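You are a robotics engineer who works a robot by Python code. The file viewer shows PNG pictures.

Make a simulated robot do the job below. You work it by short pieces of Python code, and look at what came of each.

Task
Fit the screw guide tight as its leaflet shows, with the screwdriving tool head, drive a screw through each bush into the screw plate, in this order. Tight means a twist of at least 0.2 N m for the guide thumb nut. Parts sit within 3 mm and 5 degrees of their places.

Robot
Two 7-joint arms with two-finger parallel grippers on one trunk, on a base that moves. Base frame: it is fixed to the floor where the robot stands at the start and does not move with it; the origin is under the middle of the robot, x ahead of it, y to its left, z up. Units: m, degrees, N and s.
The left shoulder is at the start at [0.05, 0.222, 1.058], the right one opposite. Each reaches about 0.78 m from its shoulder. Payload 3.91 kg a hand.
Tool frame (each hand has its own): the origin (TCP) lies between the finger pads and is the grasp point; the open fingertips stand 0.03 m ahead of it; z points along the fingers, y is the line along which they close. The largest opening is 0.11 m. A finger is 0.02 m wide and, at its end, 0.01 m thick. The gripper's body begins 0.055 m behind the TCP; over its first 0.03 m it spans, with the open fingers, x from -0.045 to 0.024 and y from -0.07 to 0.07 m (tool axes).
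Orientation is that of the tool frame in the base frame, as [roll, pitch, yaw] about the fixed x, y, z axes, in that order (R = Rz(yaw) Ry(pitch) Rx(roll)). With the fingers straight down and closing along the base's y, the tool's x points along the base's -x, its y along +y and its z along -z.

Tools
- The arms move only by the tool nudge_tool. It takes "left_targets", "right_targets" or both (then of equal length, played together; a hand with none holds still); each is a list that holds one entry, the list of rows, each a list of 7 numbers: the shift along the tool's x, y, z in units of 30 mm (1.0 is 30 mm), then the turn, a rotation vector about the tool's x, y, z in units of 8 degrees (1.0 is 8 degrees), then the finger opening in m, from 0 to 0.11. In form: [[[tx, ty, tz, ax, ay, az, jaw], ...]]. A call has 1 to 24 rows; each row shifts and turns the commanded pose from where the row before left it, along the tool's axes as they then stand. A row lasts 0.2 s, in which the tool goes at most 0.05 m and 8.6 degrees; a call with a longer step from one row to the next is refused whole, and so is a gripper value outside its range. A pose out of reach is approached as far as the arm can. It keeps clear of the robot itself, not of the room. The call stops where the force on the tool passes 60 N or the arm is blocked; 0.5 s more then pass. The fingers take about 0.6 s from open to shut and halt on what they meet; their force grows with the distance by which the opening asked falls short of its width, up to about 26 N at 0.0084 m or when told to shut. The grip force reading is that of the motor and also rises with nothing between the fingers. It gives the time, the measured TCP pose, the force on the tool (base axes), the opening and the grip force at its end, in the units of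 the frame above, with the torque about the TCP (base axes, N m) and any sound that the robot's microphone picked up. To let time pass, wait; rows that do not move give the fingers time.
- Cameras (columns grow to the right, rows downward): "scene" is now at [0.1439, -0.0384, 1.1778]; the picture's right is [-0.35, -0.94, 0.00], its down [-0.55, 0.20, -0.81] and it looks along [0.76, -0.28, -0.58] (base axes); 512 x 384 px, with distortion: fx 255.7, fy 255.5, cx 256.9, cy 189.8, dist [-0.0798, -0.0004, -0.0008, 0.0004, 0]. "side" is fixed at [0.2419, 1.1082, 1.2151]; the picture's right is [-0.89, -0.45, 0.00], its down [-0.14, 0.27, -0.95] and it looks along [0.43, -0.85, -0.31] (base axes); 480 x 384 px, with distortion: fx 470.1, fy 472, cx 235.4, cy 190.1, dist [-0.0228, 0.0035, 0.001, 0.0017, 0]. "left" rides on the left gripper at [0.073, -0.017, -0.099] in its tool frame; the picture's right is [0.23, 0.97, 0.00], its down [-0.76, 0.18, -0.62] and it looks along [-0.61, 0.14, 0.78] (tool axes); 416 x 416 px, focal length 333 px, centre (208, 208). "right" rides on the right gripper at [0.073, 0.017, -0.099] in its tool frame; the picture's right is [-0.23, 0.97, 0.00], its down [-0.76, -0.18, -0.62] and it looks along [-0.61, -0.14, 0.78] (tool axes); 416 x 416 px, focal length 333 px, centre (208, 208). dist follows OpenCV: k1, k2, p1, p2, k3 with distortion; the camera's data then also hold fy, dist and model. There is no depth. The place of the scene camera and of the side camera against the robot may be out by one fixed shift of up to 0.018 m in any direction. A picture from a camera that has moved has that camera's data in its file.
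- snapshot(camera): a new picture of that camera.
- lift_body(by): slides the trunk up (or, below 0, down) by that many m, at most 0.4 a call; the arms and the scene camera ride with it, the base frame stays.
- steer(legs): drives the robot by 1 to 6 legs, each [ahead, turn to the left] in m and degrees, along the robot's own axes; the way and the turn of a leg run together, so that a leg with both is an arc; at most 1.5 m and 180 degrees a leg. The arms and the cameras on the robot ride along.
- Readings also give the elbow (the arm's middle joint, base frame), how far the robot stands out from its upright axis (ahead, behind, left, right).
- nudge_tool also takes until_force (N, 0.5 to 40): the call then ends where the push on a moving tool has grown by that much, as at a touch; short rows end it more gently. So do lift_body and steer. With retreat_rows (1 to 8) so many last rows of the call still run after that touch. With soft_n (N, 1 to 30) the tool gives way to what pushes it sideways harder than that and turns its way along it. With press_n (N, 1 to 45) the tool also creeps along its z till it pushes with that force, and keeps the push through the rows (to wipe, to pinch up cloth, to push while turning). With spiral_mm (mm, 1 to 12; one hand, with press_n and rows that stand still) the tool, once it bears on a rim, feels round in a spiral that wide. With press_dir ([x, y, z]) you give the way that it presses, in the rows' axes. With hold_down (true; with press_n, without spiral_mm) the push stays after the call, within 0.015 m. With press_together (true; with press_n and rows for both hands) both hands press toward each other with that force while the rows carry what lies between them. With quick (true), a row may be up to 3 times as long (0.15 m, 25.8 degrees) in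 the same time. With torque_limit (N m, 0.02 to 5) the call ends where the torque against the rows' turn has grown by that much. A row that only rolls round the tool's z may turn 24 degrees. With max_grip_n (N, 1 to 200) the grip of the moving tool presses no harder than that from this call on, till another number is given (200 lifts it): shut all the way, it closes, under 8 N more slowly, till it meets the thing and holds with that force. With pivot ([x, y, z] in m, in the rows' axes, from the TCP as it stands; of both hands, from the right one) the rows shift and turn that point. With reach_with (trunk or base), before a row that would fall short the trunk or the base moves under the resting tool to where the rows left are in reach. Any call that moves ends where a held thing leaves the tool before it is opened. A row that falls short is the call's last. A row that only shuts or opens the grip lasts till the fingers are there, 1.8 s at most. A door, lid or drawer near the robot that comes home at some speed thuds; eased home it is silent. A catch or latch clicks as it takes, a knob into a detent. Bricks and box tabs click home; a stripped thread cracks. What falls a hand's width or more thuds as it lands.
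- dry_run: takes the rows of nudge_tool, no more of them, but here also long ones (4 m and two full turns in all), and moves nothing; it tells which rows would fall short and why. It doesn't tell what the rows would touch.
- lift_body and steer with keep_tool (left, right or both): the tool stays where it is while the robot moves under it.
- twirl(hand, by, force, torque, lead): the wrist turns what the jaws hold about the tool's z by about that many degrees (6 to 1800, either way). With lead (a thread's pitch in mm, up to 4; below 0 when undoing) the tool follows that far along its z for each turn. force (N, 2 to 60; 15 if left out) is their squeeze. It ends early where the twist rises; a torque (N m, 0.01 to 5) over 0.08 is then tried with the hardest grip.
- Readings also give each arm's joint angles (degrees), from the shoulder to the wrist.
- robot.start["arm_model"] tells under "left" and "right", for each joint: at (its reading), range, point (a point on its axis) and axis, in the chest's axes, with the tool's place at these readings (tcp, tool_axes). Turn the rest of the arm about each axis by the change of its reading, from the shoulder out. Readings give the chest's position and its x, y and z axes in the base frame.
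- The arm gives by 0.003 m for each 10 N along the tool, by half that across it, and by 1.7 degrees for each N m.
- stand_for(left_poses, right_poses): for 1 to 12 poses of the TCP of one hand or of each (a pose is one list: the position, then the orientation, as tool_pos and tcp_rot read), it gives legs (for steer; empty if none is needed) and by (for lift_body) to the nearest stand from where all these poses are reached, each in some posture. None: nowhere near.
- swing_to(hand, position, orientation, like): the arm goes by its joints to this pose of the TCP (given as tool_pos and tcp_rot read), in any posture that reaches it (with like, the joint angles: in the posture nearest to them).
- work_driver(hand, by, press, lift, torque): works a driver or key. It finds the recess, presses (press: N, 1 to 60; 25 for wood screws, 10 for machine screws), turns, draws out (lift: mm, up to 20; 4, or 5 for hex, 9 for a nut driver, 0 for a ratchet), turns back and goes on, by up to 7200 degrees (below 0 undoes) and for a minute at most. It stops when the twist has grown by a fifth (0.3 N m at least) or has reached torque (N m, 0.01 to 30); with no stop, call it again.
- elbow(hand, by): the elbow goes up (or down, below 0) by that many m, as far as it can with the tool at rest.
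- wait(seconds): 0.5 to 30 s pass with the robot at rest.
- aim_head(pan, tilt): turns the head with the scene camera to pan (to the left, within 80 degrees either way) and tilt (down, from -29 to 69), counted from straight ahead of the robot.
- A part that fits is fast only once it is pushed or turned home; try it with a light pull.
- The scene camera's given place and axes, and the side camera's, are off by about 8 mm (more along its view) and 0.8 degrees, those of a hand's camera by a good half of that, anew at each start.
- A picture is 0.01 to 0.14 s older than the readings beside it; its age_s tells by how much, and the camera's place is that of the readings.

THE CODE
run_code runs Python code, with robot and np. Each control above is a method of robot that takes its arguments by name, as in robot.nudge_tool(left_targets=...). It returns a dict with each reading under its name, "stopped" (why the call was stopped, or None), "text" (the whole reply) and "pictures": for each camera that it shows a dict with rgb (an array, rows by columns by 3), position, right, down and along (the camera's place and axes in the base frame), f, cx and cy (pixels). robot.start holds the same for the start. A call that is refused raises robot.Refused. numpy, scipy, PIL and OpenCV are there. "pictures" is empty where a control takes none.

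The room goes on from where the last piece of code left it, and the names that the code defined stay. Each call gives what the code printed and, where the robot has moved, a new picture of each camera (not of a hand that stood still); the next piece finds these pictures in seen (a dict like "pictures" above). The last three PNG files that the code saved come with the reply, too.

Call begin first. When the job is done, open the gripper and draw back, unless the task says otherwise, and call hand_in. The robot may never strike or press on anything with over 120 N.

Request:
begin()

```text
The code runs in /workdir/runs/start0.
t: 0.0
left_tool_pos: [0.4015, 0.0113, 1.0772]
left_tcp_rot: [-179.9, 0.0, 180.0]
left_force: [0.6, 0.4, -0.7]
left_moment: [-0.02, 0.01, -0.01]
left_grip_width: 0.1098
left_gripper_force: 0.0
left_joint angles: [108.6, 12.5, -73.7, 84.2, -72.7, 111.2, -102.4]
left_elbow: [0.327, 0.2665, 1.1546]
right_tool_pos: [0.2931, -0.2782, 1.1435]
right_tcp_rot: [180.0, 0.0, 179.9]
right_force: [-0.4, 0.0, 0.2]
right_moment: [0.0, 0.04, -0.02]
right_grip_width: 0.1099
right_gripper_force: 0.1
right_joint angles: [0.8, 131.1, 34.2, 109.5, 141.2, -101.0, 37.8]
right_elbow: [0.0648, -0.4383, 1.2624]
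trunk travel left (down, up): [-0.3, 0.182]
robot x, y, heading: [-0.0001, -0.0009, -0.1]
stands out: [0.448, 0.293, 0.333, 0.514]
chest position: [-0.0002, 0.0006, 1.0584]
chest axes: [[1.0, 0.0, 0.0], [0.0, 1.0, 0.0], [0.0, 0.0, 1.0]]
head pan, tilt: [-20.3, 35.6]
at 0 s; pictures: scene, right, left, side
```

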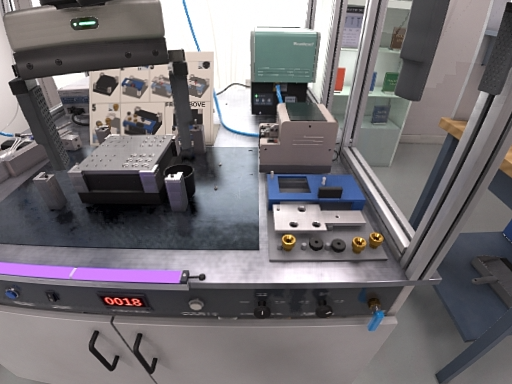

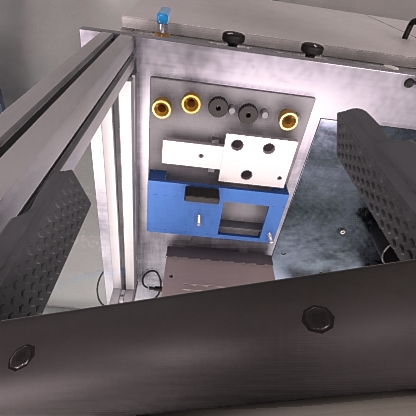

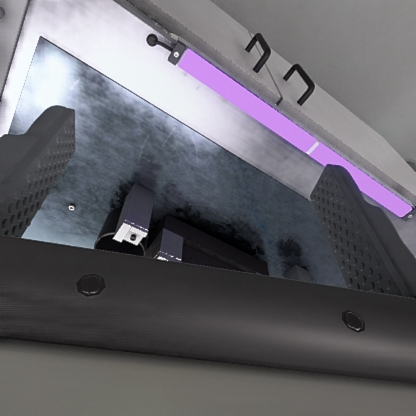

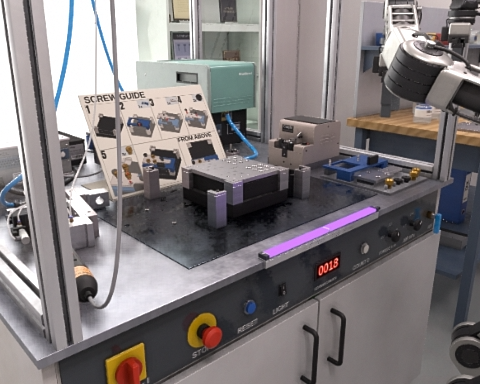

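```python
from PIL import Image
import cv2, json
S=robot.start
print(S.keys())
print(S['text'] if 'text' in S else '')
print(S['arm_model'])
for k,p in S['pictures'].items():
    print(k,{a:(b if a!='rgb' else b.shape) for a,b in p.items()})
def up(p,name,box=None,s=3):
    im=p['rgb'] if isinstance(p,dict) else p
    if box: im=im[box[1]:box[3],box[0]:box[2]]
    im=cv2.resize(np.ascontiguousarray(im),None,fx=s,fy=s,interpolation=cv2.INTER_CUBIC)
    Image.fromarray(im).save(name)
up(S['pictures']['scene'],'a.png',s=3)
up(S['pictures']['side'],'b.png',s=3)
up(S['pictures']['right'],'c.png',s=3)
```

```text
dict_keys(['stopped', 'text', 't', 'left_tool_pos', 'left_tcp_rot', 'left_force', 'left_moment', 'left_grip_width', 'left_gripper_force', 'left_joint angles', 'left_elbow', 'right_tool_pos', 'right_tcp_rot', 'right_force', 'right_moment', 'right_grip_width', 'right_gripper_force', 'right_joint angles', 'right_elbow', 'trunk travel left (down, up)', 'robot x, y, heading', 'stands out', 'chest position', 'chest axes', 'head pan, tilt', 'pictures', 'arm_model'])
t: 0.0
left_tool_pos: [0.4015, 0.0113, 1.0772]
left_tcp_rot: [-179.9, 0.0, 180.0]
left_force: [0.6, 0.4, -0.7]
left_moment: [-0.02, 0.01, -0.01]
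left_grip_width: 0.1098
left_gripper_force: 0.0
left_joint angles: [108.6, 12.5, -73.7, 84.2, -72.7, 111.2, -102.4]
left_elbow: [0.327, 0.2665, 1.1546]
right_tool_pos: [0.2931, -0.2782, 1.1435]
right_tcp_rot: [180.0, 0.0, 179.9]
right_force: [-0.4, 0.0, 0.2]
right_moment: [0.0, 0.04, -0.02]
right_grip_width: 0.1099
right_gripper_force: 0.1
right_joint angles: [0.8, 131.1, 34.2, 109.5, 141.2, -101.0, 37.8]
right_elbow: [0.0648, -0.4383, 1.2624]
trunk travel left (down, up): [-0.3, 0.182]
robot x, y, heading: [-0.0001, -0.0009, -0.1]
stands out: [0.448, 0.293, 0.333, 0.514]
chest position: [-0.0002, 0.0006, 1.0584]
chest axes: [[1.0, 0.0, 0.0], [0.0, 1.0, 0.0], [0.0, 0.0, 1.0]]
head pan, tilt: [-20.3, 35.6]
{'left': {'at': [108.64, 12.45, -73.73, 84.18, -72.71, 111.19, -102.4], 'range': [[-66.0, 170.0], [-23.0, 147.0], [-147.0, 147.0], [2.0, 144.0], [-164.0, 164.0], [-115.0, 115.0], [-172.0, 172.0]], 'point': [[0.05, 0.1578, 0.0], [0.05, 0.2222, 0.0], [0.1326, 0.2415, 0.0279], [0.3275, 0.2677, 0.0995], [0.3641, 0.1899, 0.1384], [0.4032, 0.0116, 0.2092], [0.4032, 0.0116, 0.1542]], 'axis': [[0.0, -1.0, 0.0], [-0.3197, 0.0, 0.9475], [-0.9252, -0.2156, -0.3122], [0.3641, -0.2736, -0.8902], [-0.1998, 0.9107, -0.3616], [0.9768, 0.2143, -0.0001], [0.0, 0.0003, 1.0]], 'slides': [False, False, False, False, False, False, False], 'tcp': [0.4032, 0.0115, 0.0192], 'tool_axes': [[-1.0, 0.0005, 0.0], [0.0005, 1.0, -0.0003], [0.0, -0.0003, -1.0]]}, 'right': {'at': [0.83, 131.09, 34.23, 109.48, 141.18, -101.04, 37.77], 'range': [[-66.0, 170.0], [-23.0, 147.0], [-147.0, 147.0], [2.0, 144.0], [-164.0, 164.0], [-115.0, 115.0], [-172.0, 172.0]], 'point': [[0.05, -0.1578, 0.0], [0.05, -0.2222, 0.0], [0.0492, -0.2895, 0.0587], [0.0636, -0.4391, 0.2043], [0.1405, -0.3956, 0.2373], [0.2926, -0.2781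, 0.2748], [0.2926, -0.2781, 0.2198]], 'axis': [[0.0, -1.0, 0.0], [-0.9999, 0.0, -0.0144], [-0.0095, -0.7537, 0.6572], [-0.5715, 0.5434, 0.6149], [0.7768, 0.5999, 0.1918], [0.6111, -0.7915, 0.0003], [0.0004, -0.0001, -1.0]], 'slides': [False, False, False, False, False, False, False], 'tcp': [0.2927, -0.2781, 0.0848], 'tool_axes': [[-1.0, 0.0017, -0.0004], [0.0017, 1.0, -0.0001], [0.0004, -0.0001, -1.0]]}}
scene {'position': array([ 0.1439, -0.0384,  1.1778]), 'right': array([-0.3463, -0.9381,  0.    ]), 'down': array([-0.5466,  0.2018, -0.8127]), 'along': array([ 0.7624, -0.2814, -0.5827]), 'f': 255.7, 'cx': 256.9, 'cy': 189.8, 'fy': 255.5, 'dist': array([-0.0798, -0.0004, -0.0008,  0.0004,  0.    ]), 'model': 'radial', 'age_s': 0.066, 'rgb': (384, 512, 3)}
right {'position': array([ 0.2187, -0.263 ,  1.2427]), 'right': array([ 2.293e-01,  9.734e-01, -2.000e-04]), 'down': array([ 0.7612, -0.1792,  0.6232]), 'along': array([ 0.6066, -0.143 , -0.782 ]), 'f': 333.0, 'cx': 208.0, 'cy': 208.0, 'age_s': 0.098, 'rgb': (416, 416, 3)}
left {'position': array([ 0.3305, -0.0056,  1.1767]), 'right': array([-2.266e-01,  9.740e-01, -8.000e-04]), 'down': array([0.7616, 0.1778, 0.6231]), 'along': array([ 0.607 ,  0.1406, -0.7821]), 'f': 333.0, 'cx': 208.0, 'cy': 208.0, 'age_s': 0.075, 'rgb': (416, 416, 3)}
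side {'position': array([0.2419, 1.1082, 1.2151]), 'right': array([-0.8926, -0.4508,  0.    ]), 'down': array([-0.1378,  0.2728, -0.9522]), 'along': array([ 0.4292, -0.8499, -0.3056]), 'f': 470.1, 'cx': 235.4, 'cy': 190.1, 'fy': 472.0, 'dist': array([-0.0228,  0.0035,  0.001 ,  0.0017,  0.    ]), 'model': 'radial', 'age_s': 0.078, 'rgb': (384, 480, 3)}
at 0 s; pictures: a.png, b.png, c.png
```

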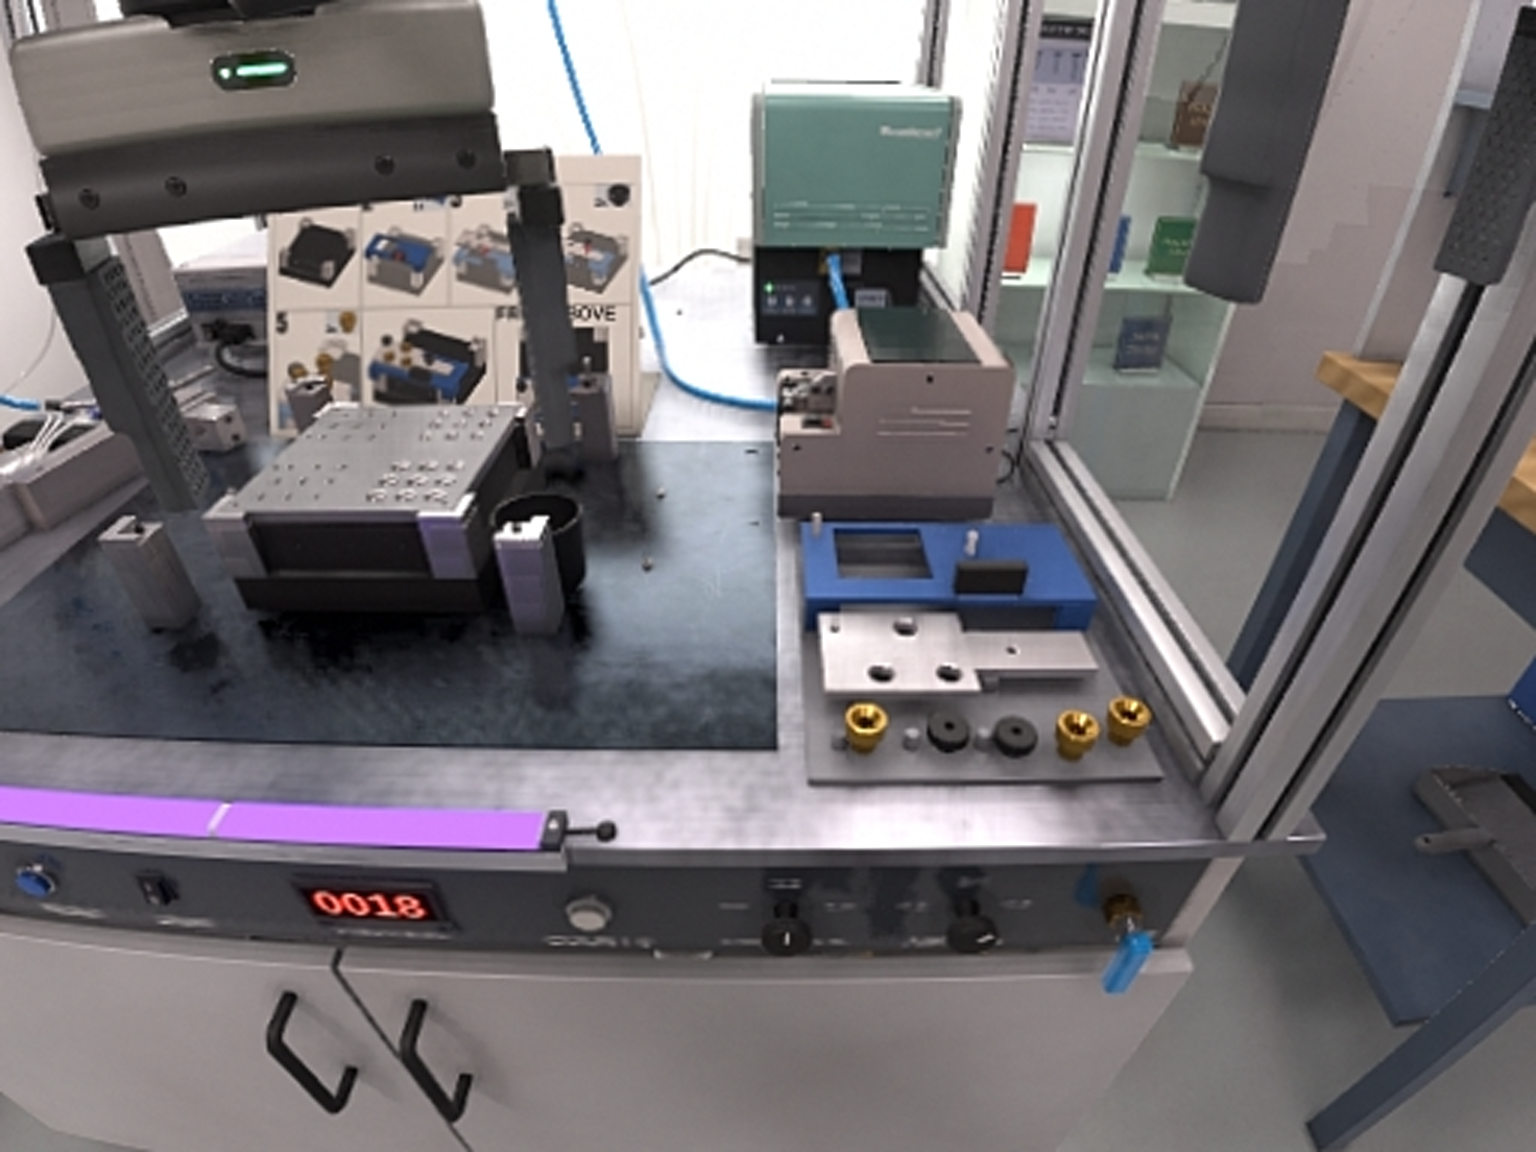

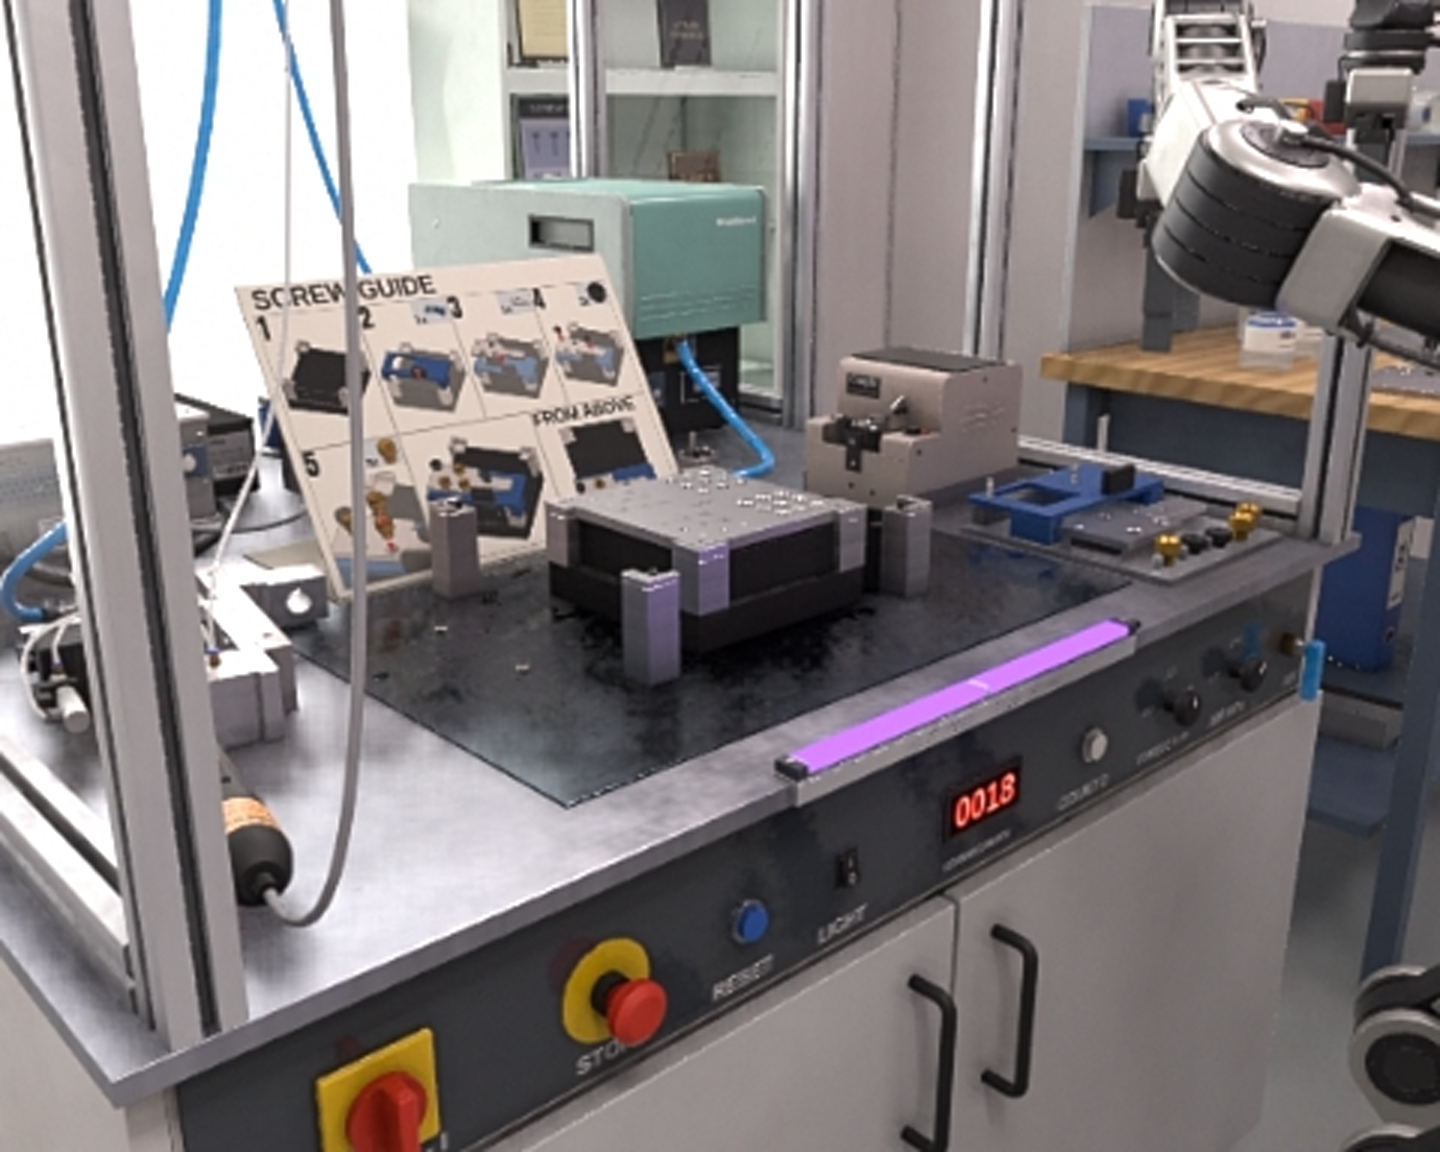

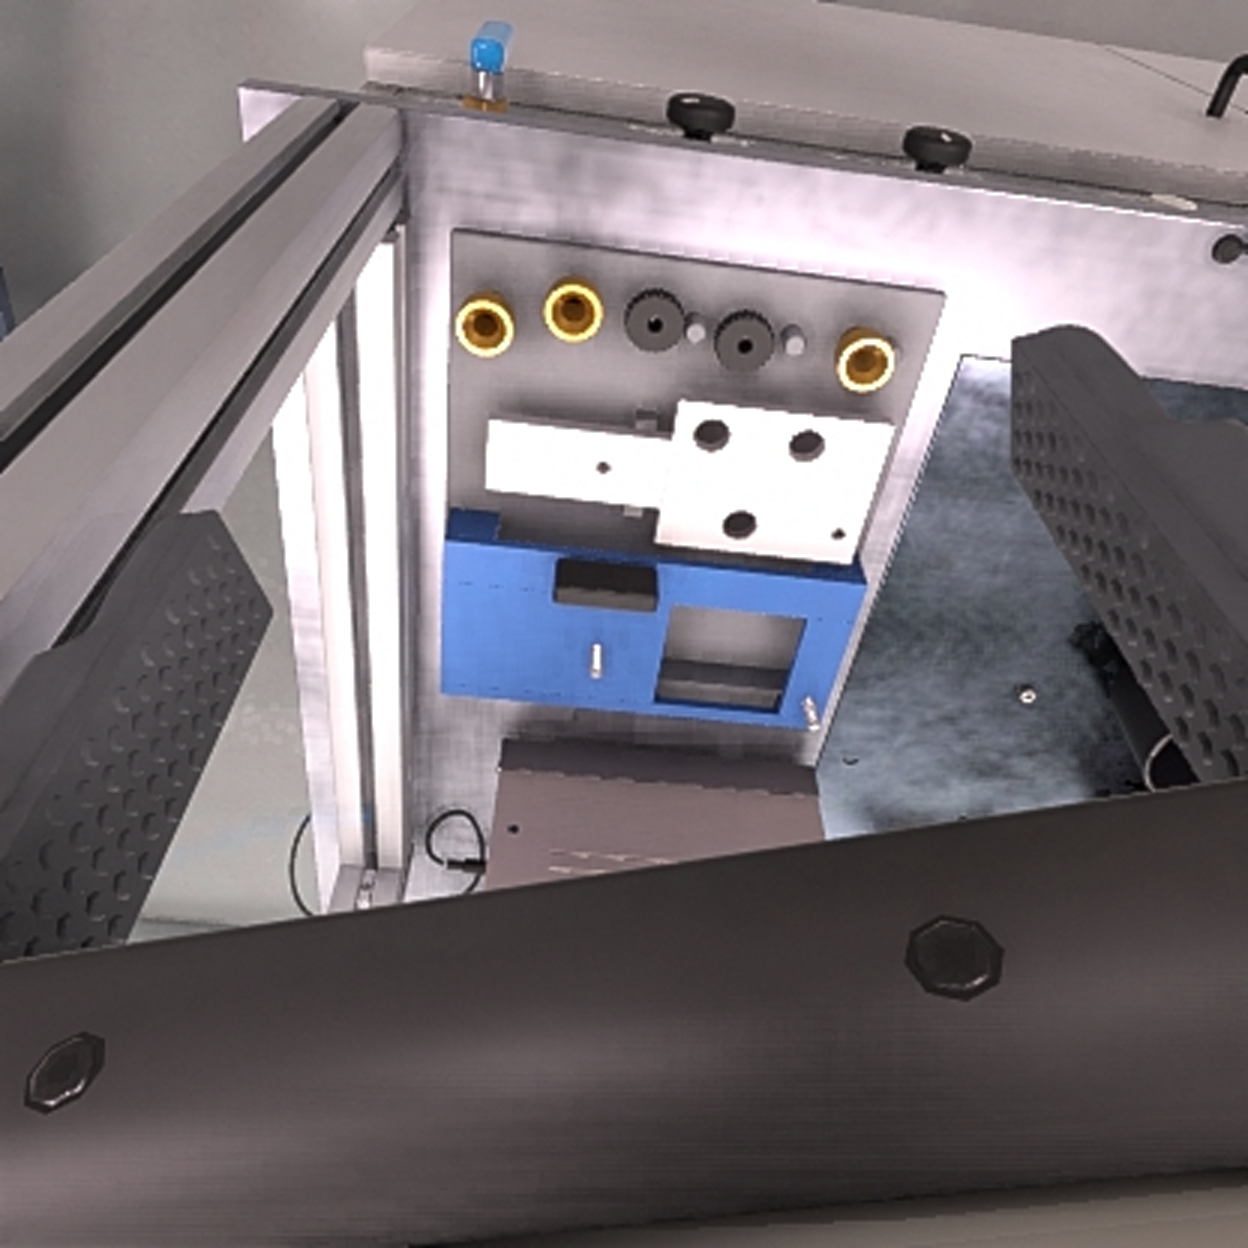

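```python
from scipy.spatial.transform import Rotation as Rot
np.set_printoptions(precision=4,suppress=True,linewidth=160)
last=dict(S)
def upd(r):
    global last
    for k,v in r.items():
        if k!='pictures': last[k]=v
    return r
def RM(rpy): return Rot.from_euler('xyz',rpy,degrees=True).as_matrix()
def RPY(R): return Rot.from_matrix(R).as_euler('xyz',degrees=True)
def pose(h): return np.array(last[h+'_tool_pos'],float), RM(last[h+'_tcp_rot'])
def ray(p,u,v):
    if 'dist' in p and p['dist'] is not None:
        K=np.array([[p['f'],0,p['cx']],[0,p.get('fy',p['f']),p['cy']],[0,0,1]])
        x,y=cv2.undistortPoints(np.array([[[u,v]]],float),K,np.array(p['dist'],float))[0,0]
    else:
        x,y=(u-p['cx'])/p['f'],(v-p['cy'])/p['f']
    d=x*np.array(p['right'])+y*np.array(p['down'])+np.array(p['along'])
    return np.array(p['position'],float),d/np.linalg.norm(d)
def onz(p,u,v,z):
    o,d=ray(p,u,v); return o+d*(z-o[2])/d[2]
def proj(p,X):
    X=np.atleast_2d(np.array(X,float))-np.array(p['position'])
    c=np.stack([X@np.array(p['right']),X@np.array(p['down']),X@np.array(p['along'])],1)
    x,y=c[:,0]/c[:,2],c[:,1]/c[:,2]
    if 'dist' in p and p['dist'] is not None:
        k1,k2,p1,p2,k3=p['dist']; r2=x*x+y*y; s=1+k1*r2+k2*r2**2+k3*r2**3
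        x,y=x*s+2*p1*x*y+p2*(r2+2*x*x), y*s+p1*(r2+2*y*y)+2*p2*x*y
    return np.stack([p['f']*x+p['cx'],p.get('fy',p['f'])*y+p['cy']],1).squeeze()
def tri(obs):
    A=np.zeros((3,3));b=np.zeros(3);rs=[]
    for p,u,v in obs:
        o,d=ray(p,u,v);M=np.eye(3)-np.outer(d,d);A+=M;b+=M@o;rs.append((o,M))
    X=np.linalg.solve(A,b)
    return X,[round(float(np.linalg.norm(M@(X-o)))*1000,1) for o,M in rs]
def snap(c):
    r=robot.snapshot(camera=c); return r['pictures'][c]
print(tri([(S['pictures']['scene'],866/3,718/3),(S['pictures']['right'],865/3,365/3),(S['pictures']['side'],1168/3,540/3)]))
print(tri([(S['pictures']['scene'],1129/3,712/3),(S['pictures']['right'],485/3,328/3)]))
print(tri([(S['pictures']['scene'],1160/3,777/3),(S['pictures']['right'],453/3,231/3)]))
print(tri([(S['pictures']['scene'],809/3,779/3),(S['pictures']['right'],944/3,294/3)]))
print(tri([(S['pictures']['scene'],777/3,748/3),(S['pictures']['right'],962/3,355/3)]))
ims=[]
for pan,tilt in [(30,30),(0,0),(-20,-20)]:
    r=upd(robot.aim_head(pan=pan,tilt=tilt))
    ims.append(r['pictures']['scene'] if 'scene' in r['pictures'] else snap('scene'))
for i,p in enumerate(ims): up(p,f'a{i}.png',s=2)
```

```text
(array([ 0.4214, -0.2028,  0.8408]), [1.5, 4.5, 3.4])
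(array([ 0.3674, -0.3561,  0.8391]), [3.0, 3.0])
(array([ 0.3342, -0.362 ,  0.8123]), [3.5, 3.5])
(array([ 0.4079, -0.1623,  0.8144]), [3.5, 3.5])
(array([ 0.4403, -0.1543,  0.8102]), [3.4, 3.4])
at 4 s; pictures: scene, side, a0.png, a1.png, a2.png
```

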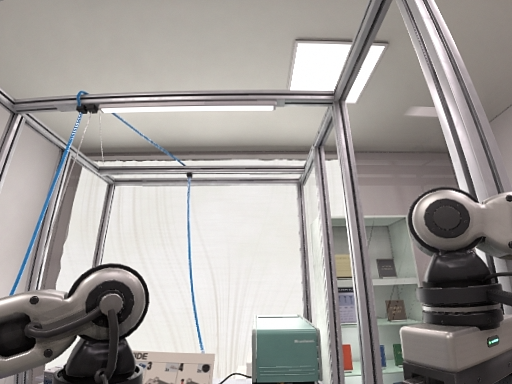

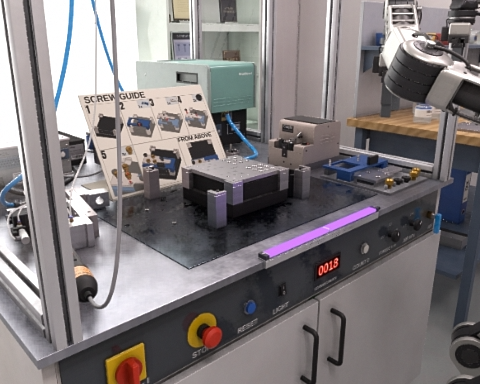

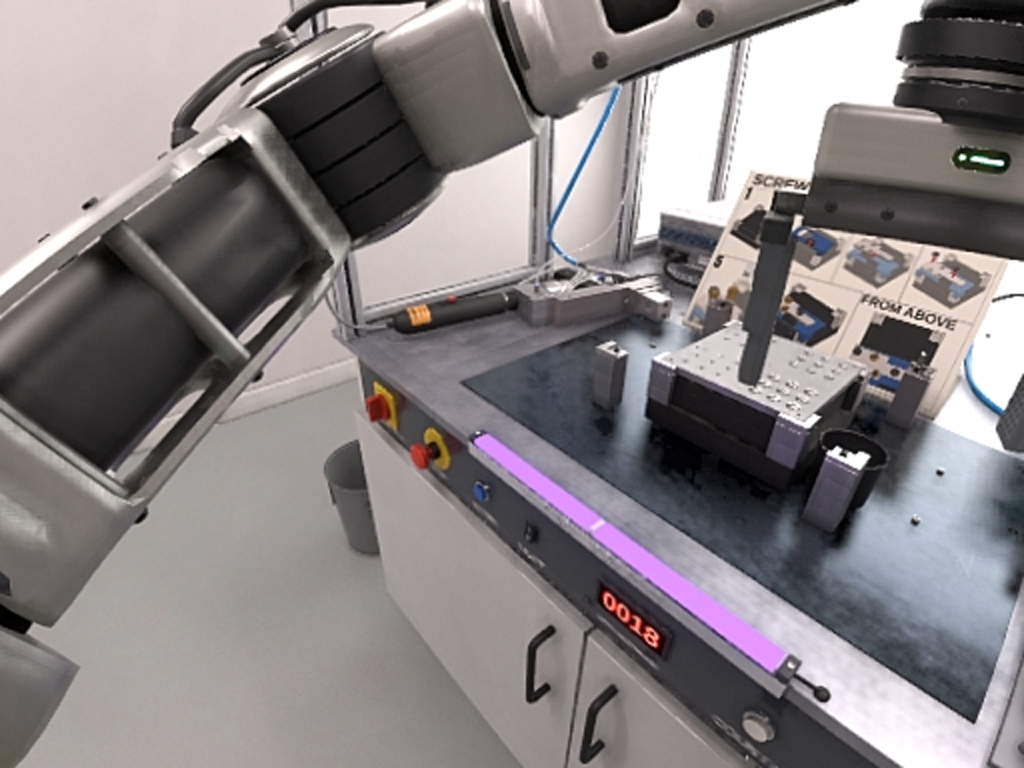

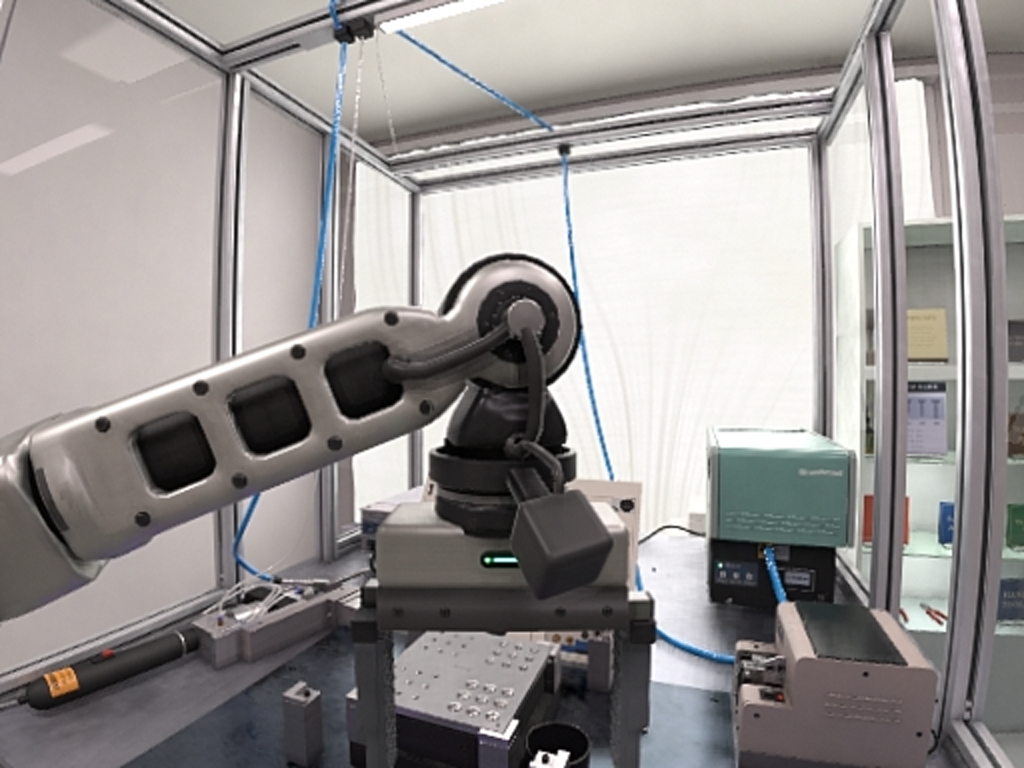

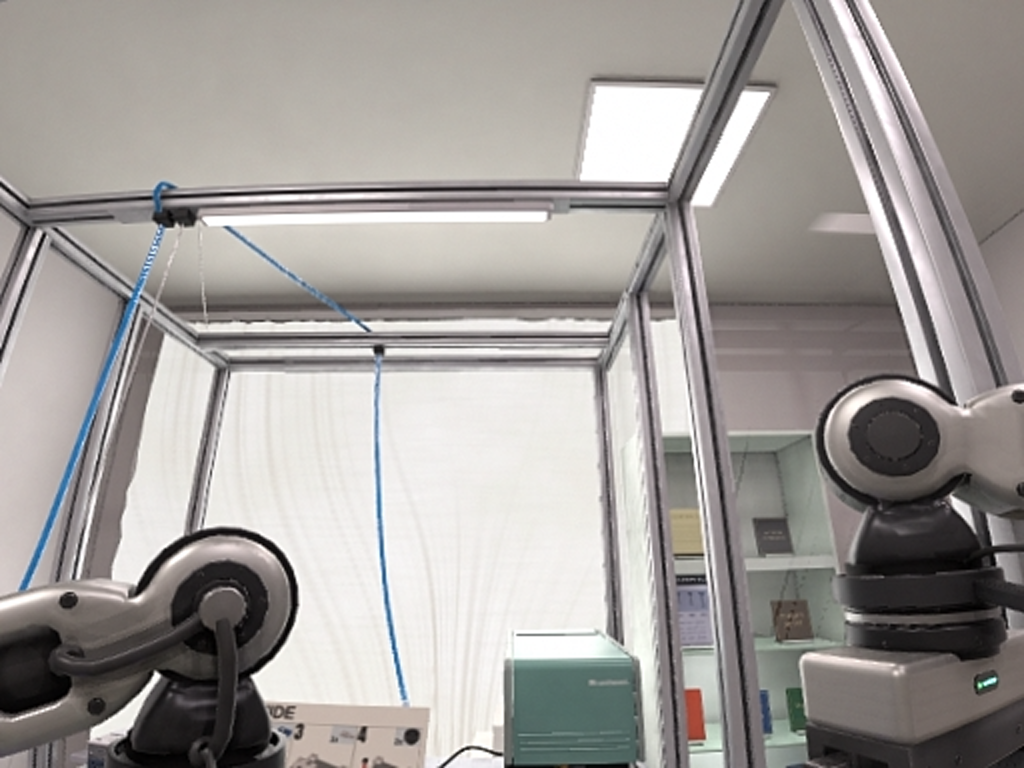

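```python
sc=S['pictures']['scene'];sd=S['pictures']['side'];s30=ims[0];s0=ims[1];sup=ims[2]
print('leaf TR',tri([(sc,640/3,156/3),(sd,601/3,255/3)]))
print('leaf TL',tri([(s30,751/2,171/2),(sd,236/3,287/3)]))
print('leaf BR',onz(sc,641/3,436/3,0.812))
print('leaf BL',onz(sd,338/3,597/3,0.812))
print('post FL',tri([(sc,132/3,528/3),(sd,650/3,575/3),(s30,611/2,348/2)]))
print('post FR',tri([(sc,522/3,528/3),(sd,907/3,503/3),(s30,847/2,458/2)]))
print('post BL',tri([(sc,307/3,385/3),(sd,452/3,505/3)]))
print('plate FL',tri([(sc,206/3,518/3),(sd,699/3,551/3),(s30,653/2,361/2)]))
print('plate FR',tri([(sc,464/3,517/3),(sd,866/3,507/3),(s30,807/2,432/2)]))
print('mat FL',tri([(sd,568/3,805/3),(s30,459/2,380/2)]))
print('mat FR',tri([(sc,777/3,748/3),(s30,976/2,721/2)]), onz(sc,777/3,748/3,0.812))
print('driver',tri([(sd,245/3,815/3),(s30,420/2,315/2)]))
print('table FR corner',onz(sc,1325/3,840/3,0.81),'FL',onz(sd,112/3,1085/3,0.81))
print('post R',onz(sc,1240/3,830/3,0.81))
up(s30,'a0.png',box=(160,80,380,220),s=6)
up(s0,'a1.png',box=(0,240,220,384),s=6)
up(sd,'a2.png',box=(0,120,160,330),s=6)
```

```text
leaf TR (array([ 1.0399, -0.2206,  1.0731]), [1.0, 1.0])
leaf TL (array([1.1856, 0.1675, 1.0702]), [2.6, 2.6])
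leaf BR [ 0.905 -0.169  0.812]
leaf BL [1.0646 0.2027 0.812 ]
post FL (array([0.7227, 0.2465, 0.8938]), [2.0, 1.3, 3.3])
post FR (array([ 0.62  , -0.0321,  0.8928]), [2.2, 2.7, 4.5])
post BL (array([0.9722, 0.1524, 0.8954]), [0.4, 0.4])
plate FL (array([0.7111, 0.1885, 0.8969]), [2.5, 2.6, 4.6])
plate FR (array([0.6439, 0.0058, 0.8955]), [2.4, 2.6, 4.8])
mat FL (array([0.6658, 0.4532, 0.8135]), [2.8, 2.8])
mat FR (array([ 0.427 , -0.147 ,  0.8303]), [0.6, 0.6]) [ 0.4428 -0.1529  0.812 ]
driver (array([0.7726, 0.6081, 0.8496]), [6.6, 6.6])
table FR corner [ 0.2646 -0.4217  0.81  ] FL [0.7115 0.7623 0.81  ]
post R [ 0.2902 -0.3797  0.81  ]
at 4 s; pictures: a0.png, a1.png, a2.png
```

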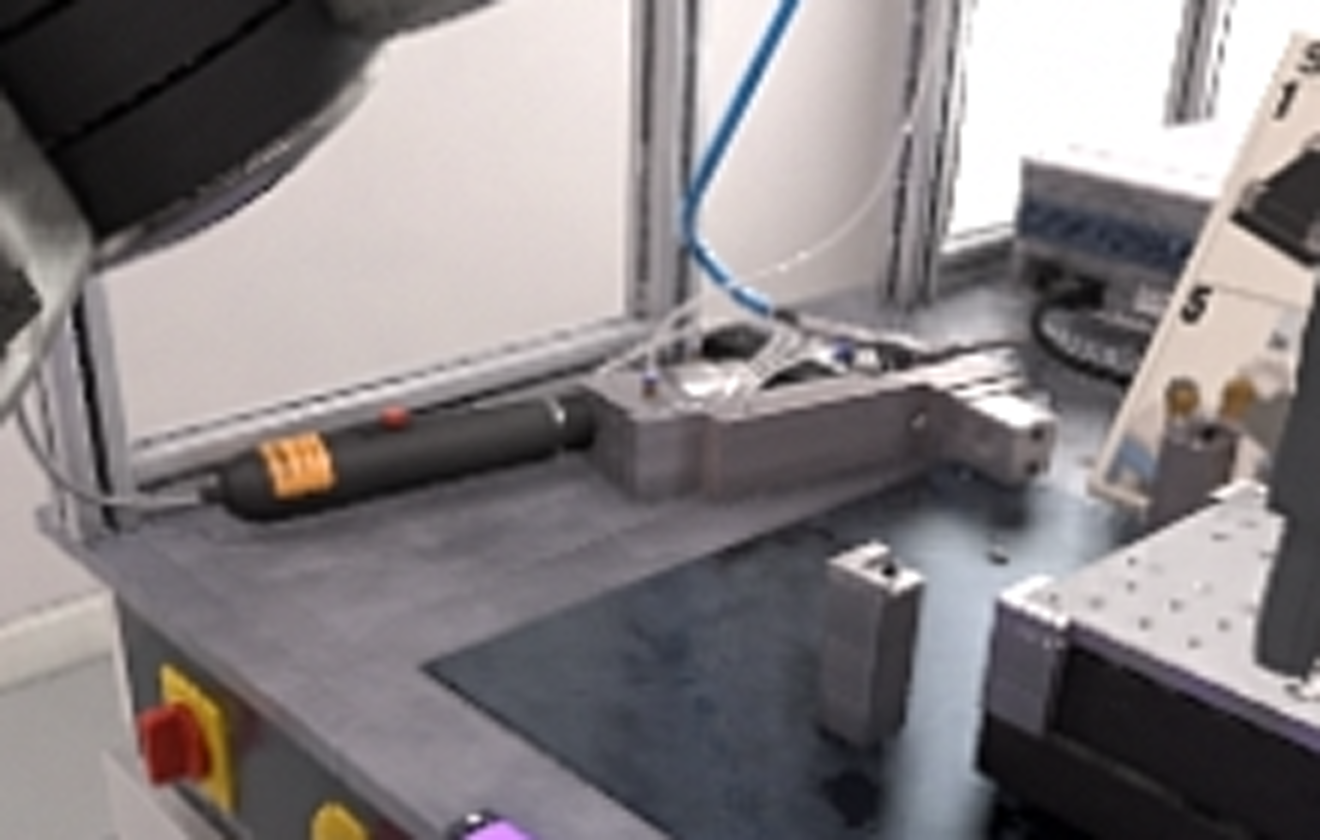

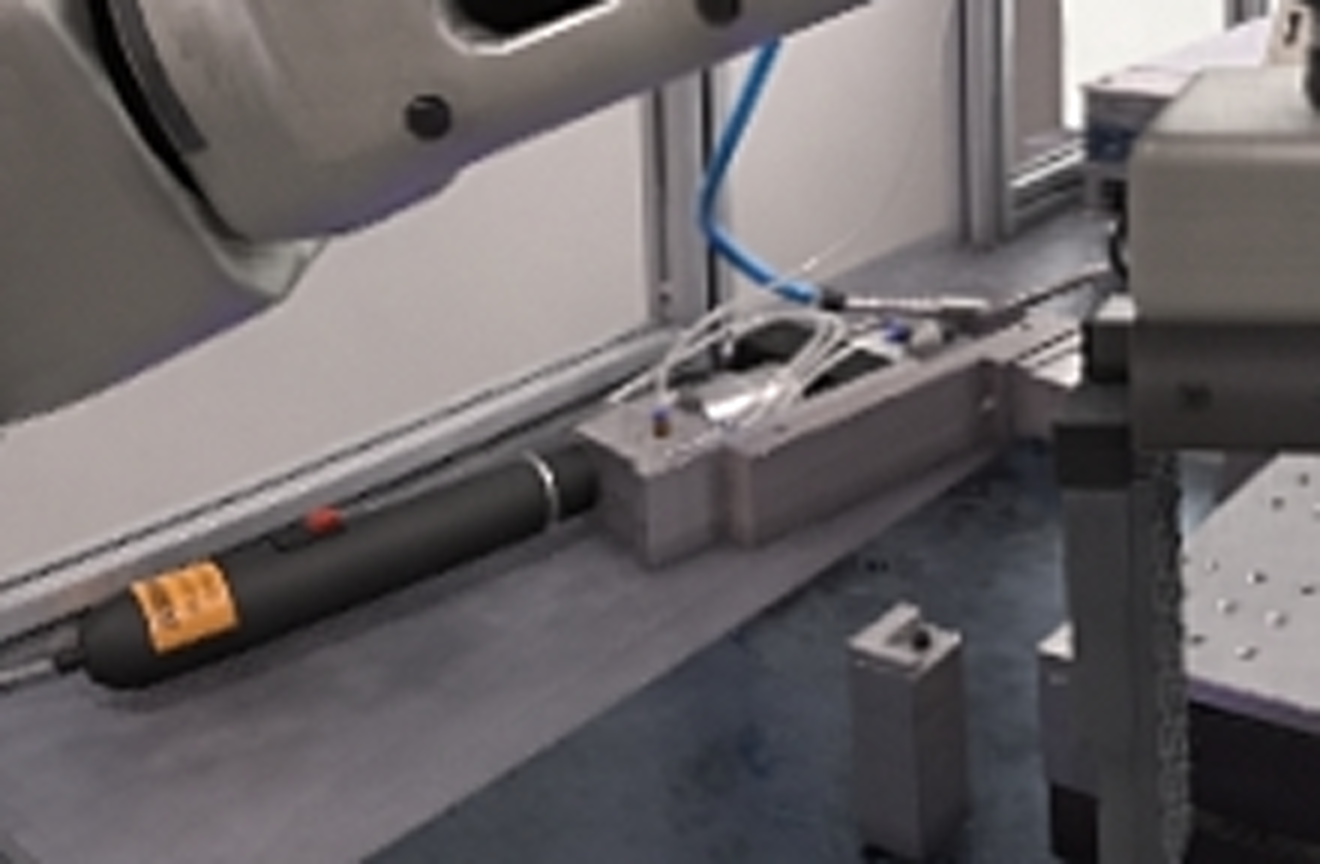

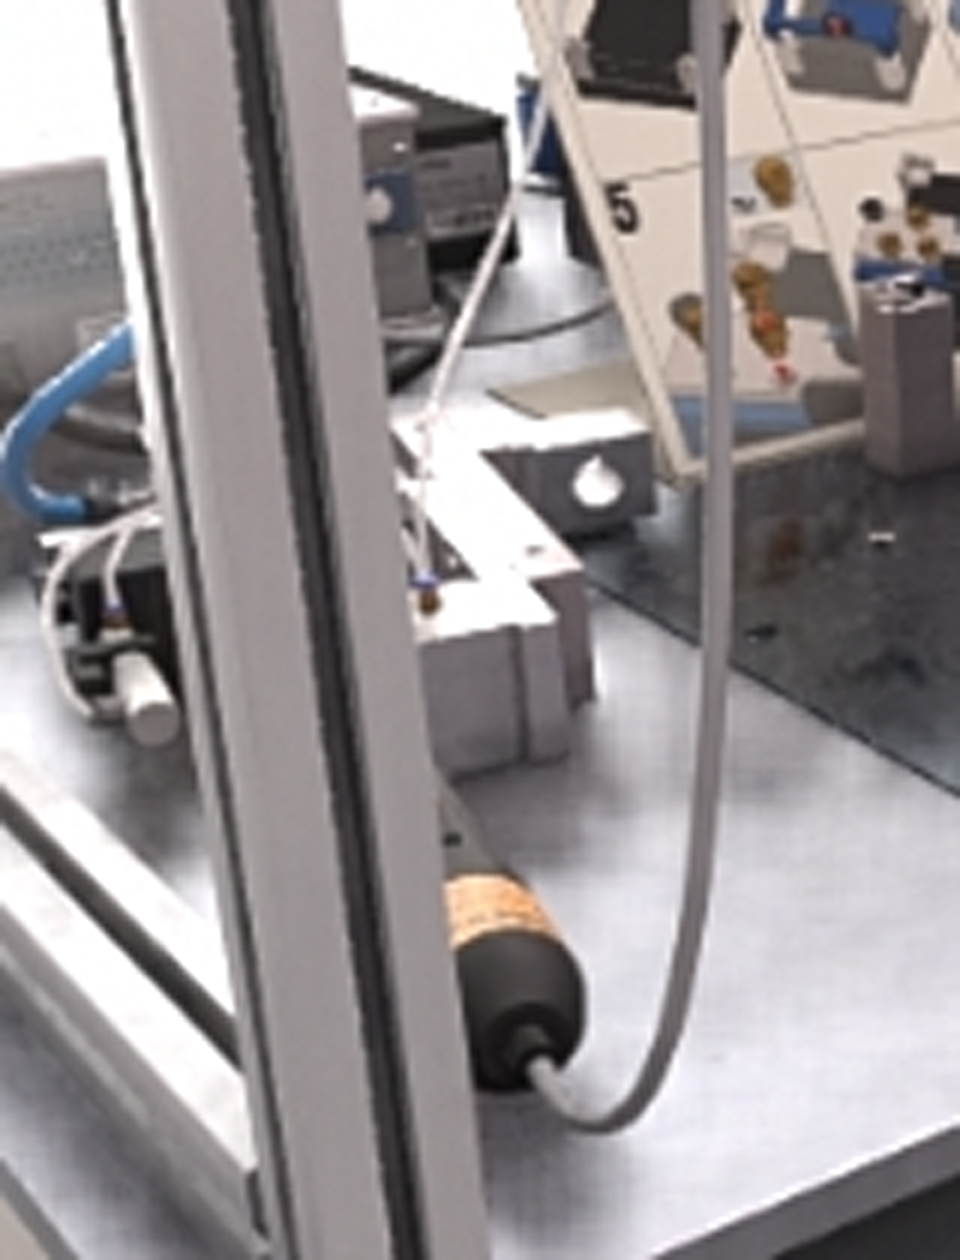

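```python
AM=S['arm_model']
def fk(h,q,chest=None,cax=None):
    m=AM[h]; R=np.eye(3); t=np.zeros(3); pts=[]
    for i in range(7):
        a=np.array(m['axis'][i]);a=a/np.linalg.norm(a);p=np.array(m['point'][i])
        pts.append(R@p+t)
        Ri=Rot.from_rotvec(a*np.radians(q[i]-m['at'][i])).as_matrix()
        t=R@(p-Ri@p)+t; R=R@Ri
    P=R@np.array(m['tcp'])+t; Rt=R@np.array(m['tool_axes']).T
    if chest is None: chest=np.array(last['chest position']); cax=np.array(last['chest axes']).T
    return chest+cax@P, cax@Rt, np.array([chest+cax@x for x in pts])
for h in ['left','right']:
    P,R,pts=fk(h,last[h+'_joint angles']); print(P,RPY(R)); print(pts)
    P,R,pts=fk(h,[0]*7); print('zero',P,RPY(R)); print(pts)
ims2=[]
for pan,tilt in [(80,45),(-80,45),(0,69)]:
    r=upd(robot.aim_head(pan=pan,tilt=tilt))
    ims2.append(r['pictures']['scene'] if 'scene' in r['pictures'] else snap('scene'))
for i,p in enumerate(ims2): up(p,f'a{i}.png',s=1.5)
```

```text
[0.403  0.0124 1.0775] [-179.9541   -0.0393  179.9879]
[[0.0498 0.1584 1.0584]
 [0.0498 0.2228 1.0584]
 [0.1324 0.2422 1.0862]
 [0.3273 0.2686 1.1577]
 [0.364  0.1908 1.1966]
 [0.4032 0.0126 1.2675]
 [0.4031 0.0125 1.2125]]
zero [0.0499 0.2227 0.2828] [-179.9935   -0.0022  179.9941]
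[[0.0498 0.1584 1.0584]
 [0.0498 0.2228 1.0584]
 [0.0498 0.2229 0.9691]
 [0.0698 0.2228 0.7608]
 [0.0498 0.2228 0.6685]
 [0.0499 0.2228 0.4728]
 [0.0499 0.2228 0.4178]]
[ 0.2926 -0.2774  1.1429] [179.987   -0.0209 179.8689]
[[ 0.0498 -0.1572  1.0584]
 [ 0.0498 -0.2216  1.0584]
 [ 0.049  -0.2889  1.1171]
 [ 0.0635 -0.4385  1.2627]
 [ 0.1405 -0.395   1.2956]
 [ 0.2926 -0.2775  1.3329]
 [ 0.2926 -0.2775  1.2779]]
zero [ 0.0496 -0.2216  0.2828] [-179.9948   -0.0115  179.9899]
[[ 0.0498 -0.1572  1.0584]
 [ 0.0498 -0.2216  1.0584]
 [ 0.0498 -0.2216  0.9691]
 [ 0.0698 -0.2216  0.7608]
 [ 0.0497 -0.2216  0.6686]
 [ 0.0496 -0.2216  0.4728]
 [ 0.0496 -0.2216  0.4178]]
at 11 s; pictures: scene, side, a0.png, a1.png, a2.png
```

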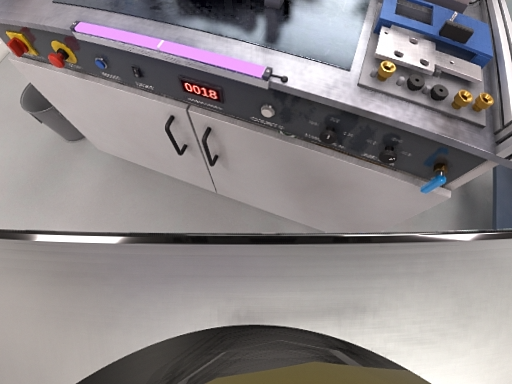

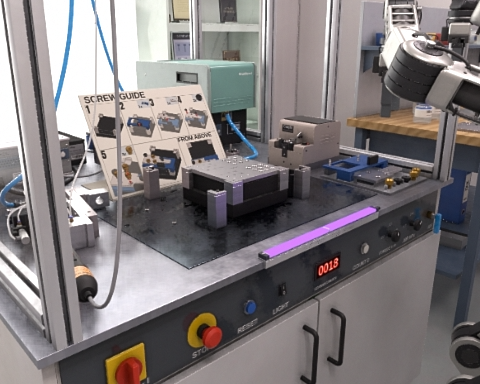

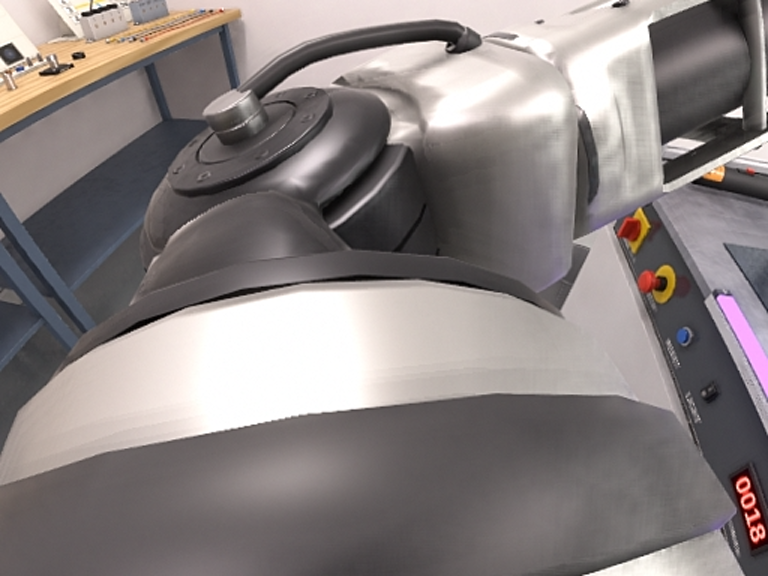

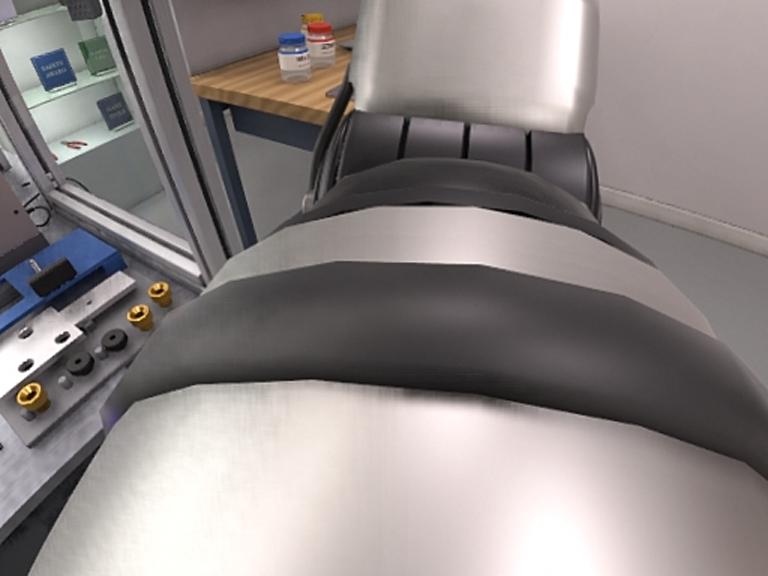

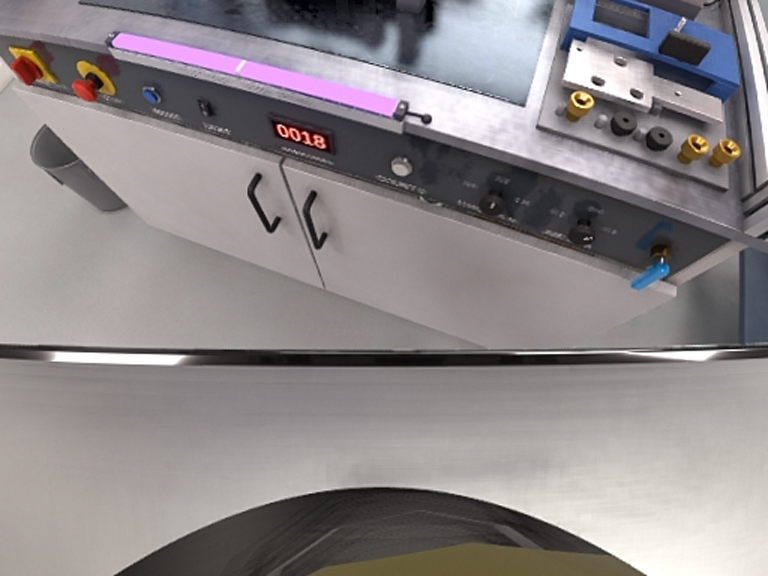

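```python
p=ims2[0]
print('wb',onz(p,240/1.5,15/1.5,0.9),onz(p,0,125/1.5,0.9),'leg',onz(p,85/1.5,335/1.5,0.0))
p=ims2[1]
print('wb r',onz(p,192/1.5,80/1.5,0.9),onz(p,325/1.5,115/1.5,0.9),'wall',onz(p,605/1.5,210/1.5,0),onz(p,760/1.5,255/1.5,0))
TH=-20.68
Bm=RM([0,0,TH])   # bench axes in base frame
def B2W(p): return Bm@np.array(p,float)
def W2B(p): return (Bm.T@np.array(p,float).T).T
def Rdown(yaw=0,pitch=0,roll=0):
    # tool down; yaw about vertical (bench), pitch>0 tips the fingers ahead (away from the camera side)
    return Bm@RM([0,0,yaw])@RM([0,-pitch,0])@RM([roll,0,0])@np.diag([-1.,1,-1])
jaw={'left':0.11,'right':0.11}
def mkrows(P0,R0,P1,R1,j,step=0.03,astep=7.0,n=None):
    rv=Rot.from_matrix(R0.T@R1).as_rotvec()
    d=np.linalg.norm(P1-P0);a=np.degrees(np.linalg.norm(rv))
    if n is None: n=max(1,int(np.ceil(max(d/step,a/astep))))
    rows=[];R=R0.copy();dR=Rot.from_rotvec(rv/n).as_matrix()
    for i in range(n):
        t=R.T@((P1-P0)/n)
        rows.append([*(t/0.03),*(np.degrees(rv/n)/8),j]);R=R@dR
    return [[float(x) for x in r] for r in rows]
def st(h):
    P,R=pose(h);Rb=Bm.T@R
    print(h,'B',W2B(P),'z',Rb[:,2].round(3),'x',Rb[:,0].round(3),'F',W2B(last[h+'_force']).round(1),'M',W2B(last[h+'_moment']).round(2),'w',last[h+'_grip_width'],'gf',last[h+'_gripper_force'],'elb',W2B(last[h+'_elbow']).round(3),'q',last[h+'_joint angles'],'stop',last.get('stopped'))
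def extra(r):
    keys=set(S.keys())
    for l in r['text'].split('\n'):
        if l.split(':')[0] not in keys: print('   >',l)
def nudge(h,rows,**kw):
    r=upd(robot.nudge_tool(**{h+'_targets':[rows]},**kw)); extra(r); return r
def move(h,Pb=None,R=None,j=None,step=0.03,astep=7.0,show=True,**kw):
    P0,R0=pose(h)
    P1=P0 if Pb is None else B2W(Pb)
    R1=R0 if R is None else R
    if j is not None: jaw[h]=j
    rows=mkrows(P0,R0,P1,R1,jaw[h],step,astep)
    for i in range(0,len(rows),24):
        r=nudge(h,rows[i:i+24],**kw)
        if r['stopped']: break
    if show: st(h)
    return r
def dry(h,Pb,R=None):
    P0,R0=pose(h);R1=R0 if R is None else R
    rows=mkrows(P0,R0,B2W(Pb),R1,jaw[h],n=12)
    r=robot.dry_run(**{h+'_targets':[rows]});print(r['text']);return r
def base():
    x,y,hd=last['robot x, y, heading'];print('base B',W2B([x,y,0])[:2],'heading',hd-TH,'chest',last['chest position'][2],'stands',last['stands out'])
base();st('left');st('right')
print(robot.stand_for(left_poses=[[*B2W([0.6,0.85,0.86]),*RPY(Rdown())]])['text'])
```

```text
wb [-0.2065  1.9541  0.9   ] [-0.6078  0.9572  0.9   ] leg [-0.9703  1.1684  0.    ]
wb r [ 0.6486 -0.9269  0.9   ] [ 0.2804 -0.7547  0.9   ] wall [-0.8342 -2.0186  0.    ] [-1.6018 -1.7802  0.    ]
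base B [ 0.0002 -0.0009] heading 20.58 chest 1.0584 stands [0.448, 0.293, 0.333, 0.514]
left B [0.3716 0.1524 1.0772] z [ 0.001 -0.002 -1.   ] x [-0.936 -0.353  0.   ] F [0.2 0.3 0.5] M [-0.02  0.02  0.03] w 0.1098 gf 0.0 elb [0.212 0.365 1.155] q [108.6, 12.5, -73.7, 84.2, -72.7, 111.2, -102.4] stop None
right B [ 0.3725 -0.1568  1.1435] z [-0.  0. -1.] x [-0.936 -0.352 -0.   ] F [ 1.2  0.  -0.1] M [ 0.02  0.02 -0.04] w 0.1099 gf 0.0 elb [ 0.215 -0.387  1.262] q [0.8, 131.1, 34.2, 109.5, 141.2, -101.0, 37.8] stop None
legs: [[0.0, 63.4], [0.5031, 0.0], [0.0, -93.4]]
by: 0.0
at 11 s; pictures: scene, side
```

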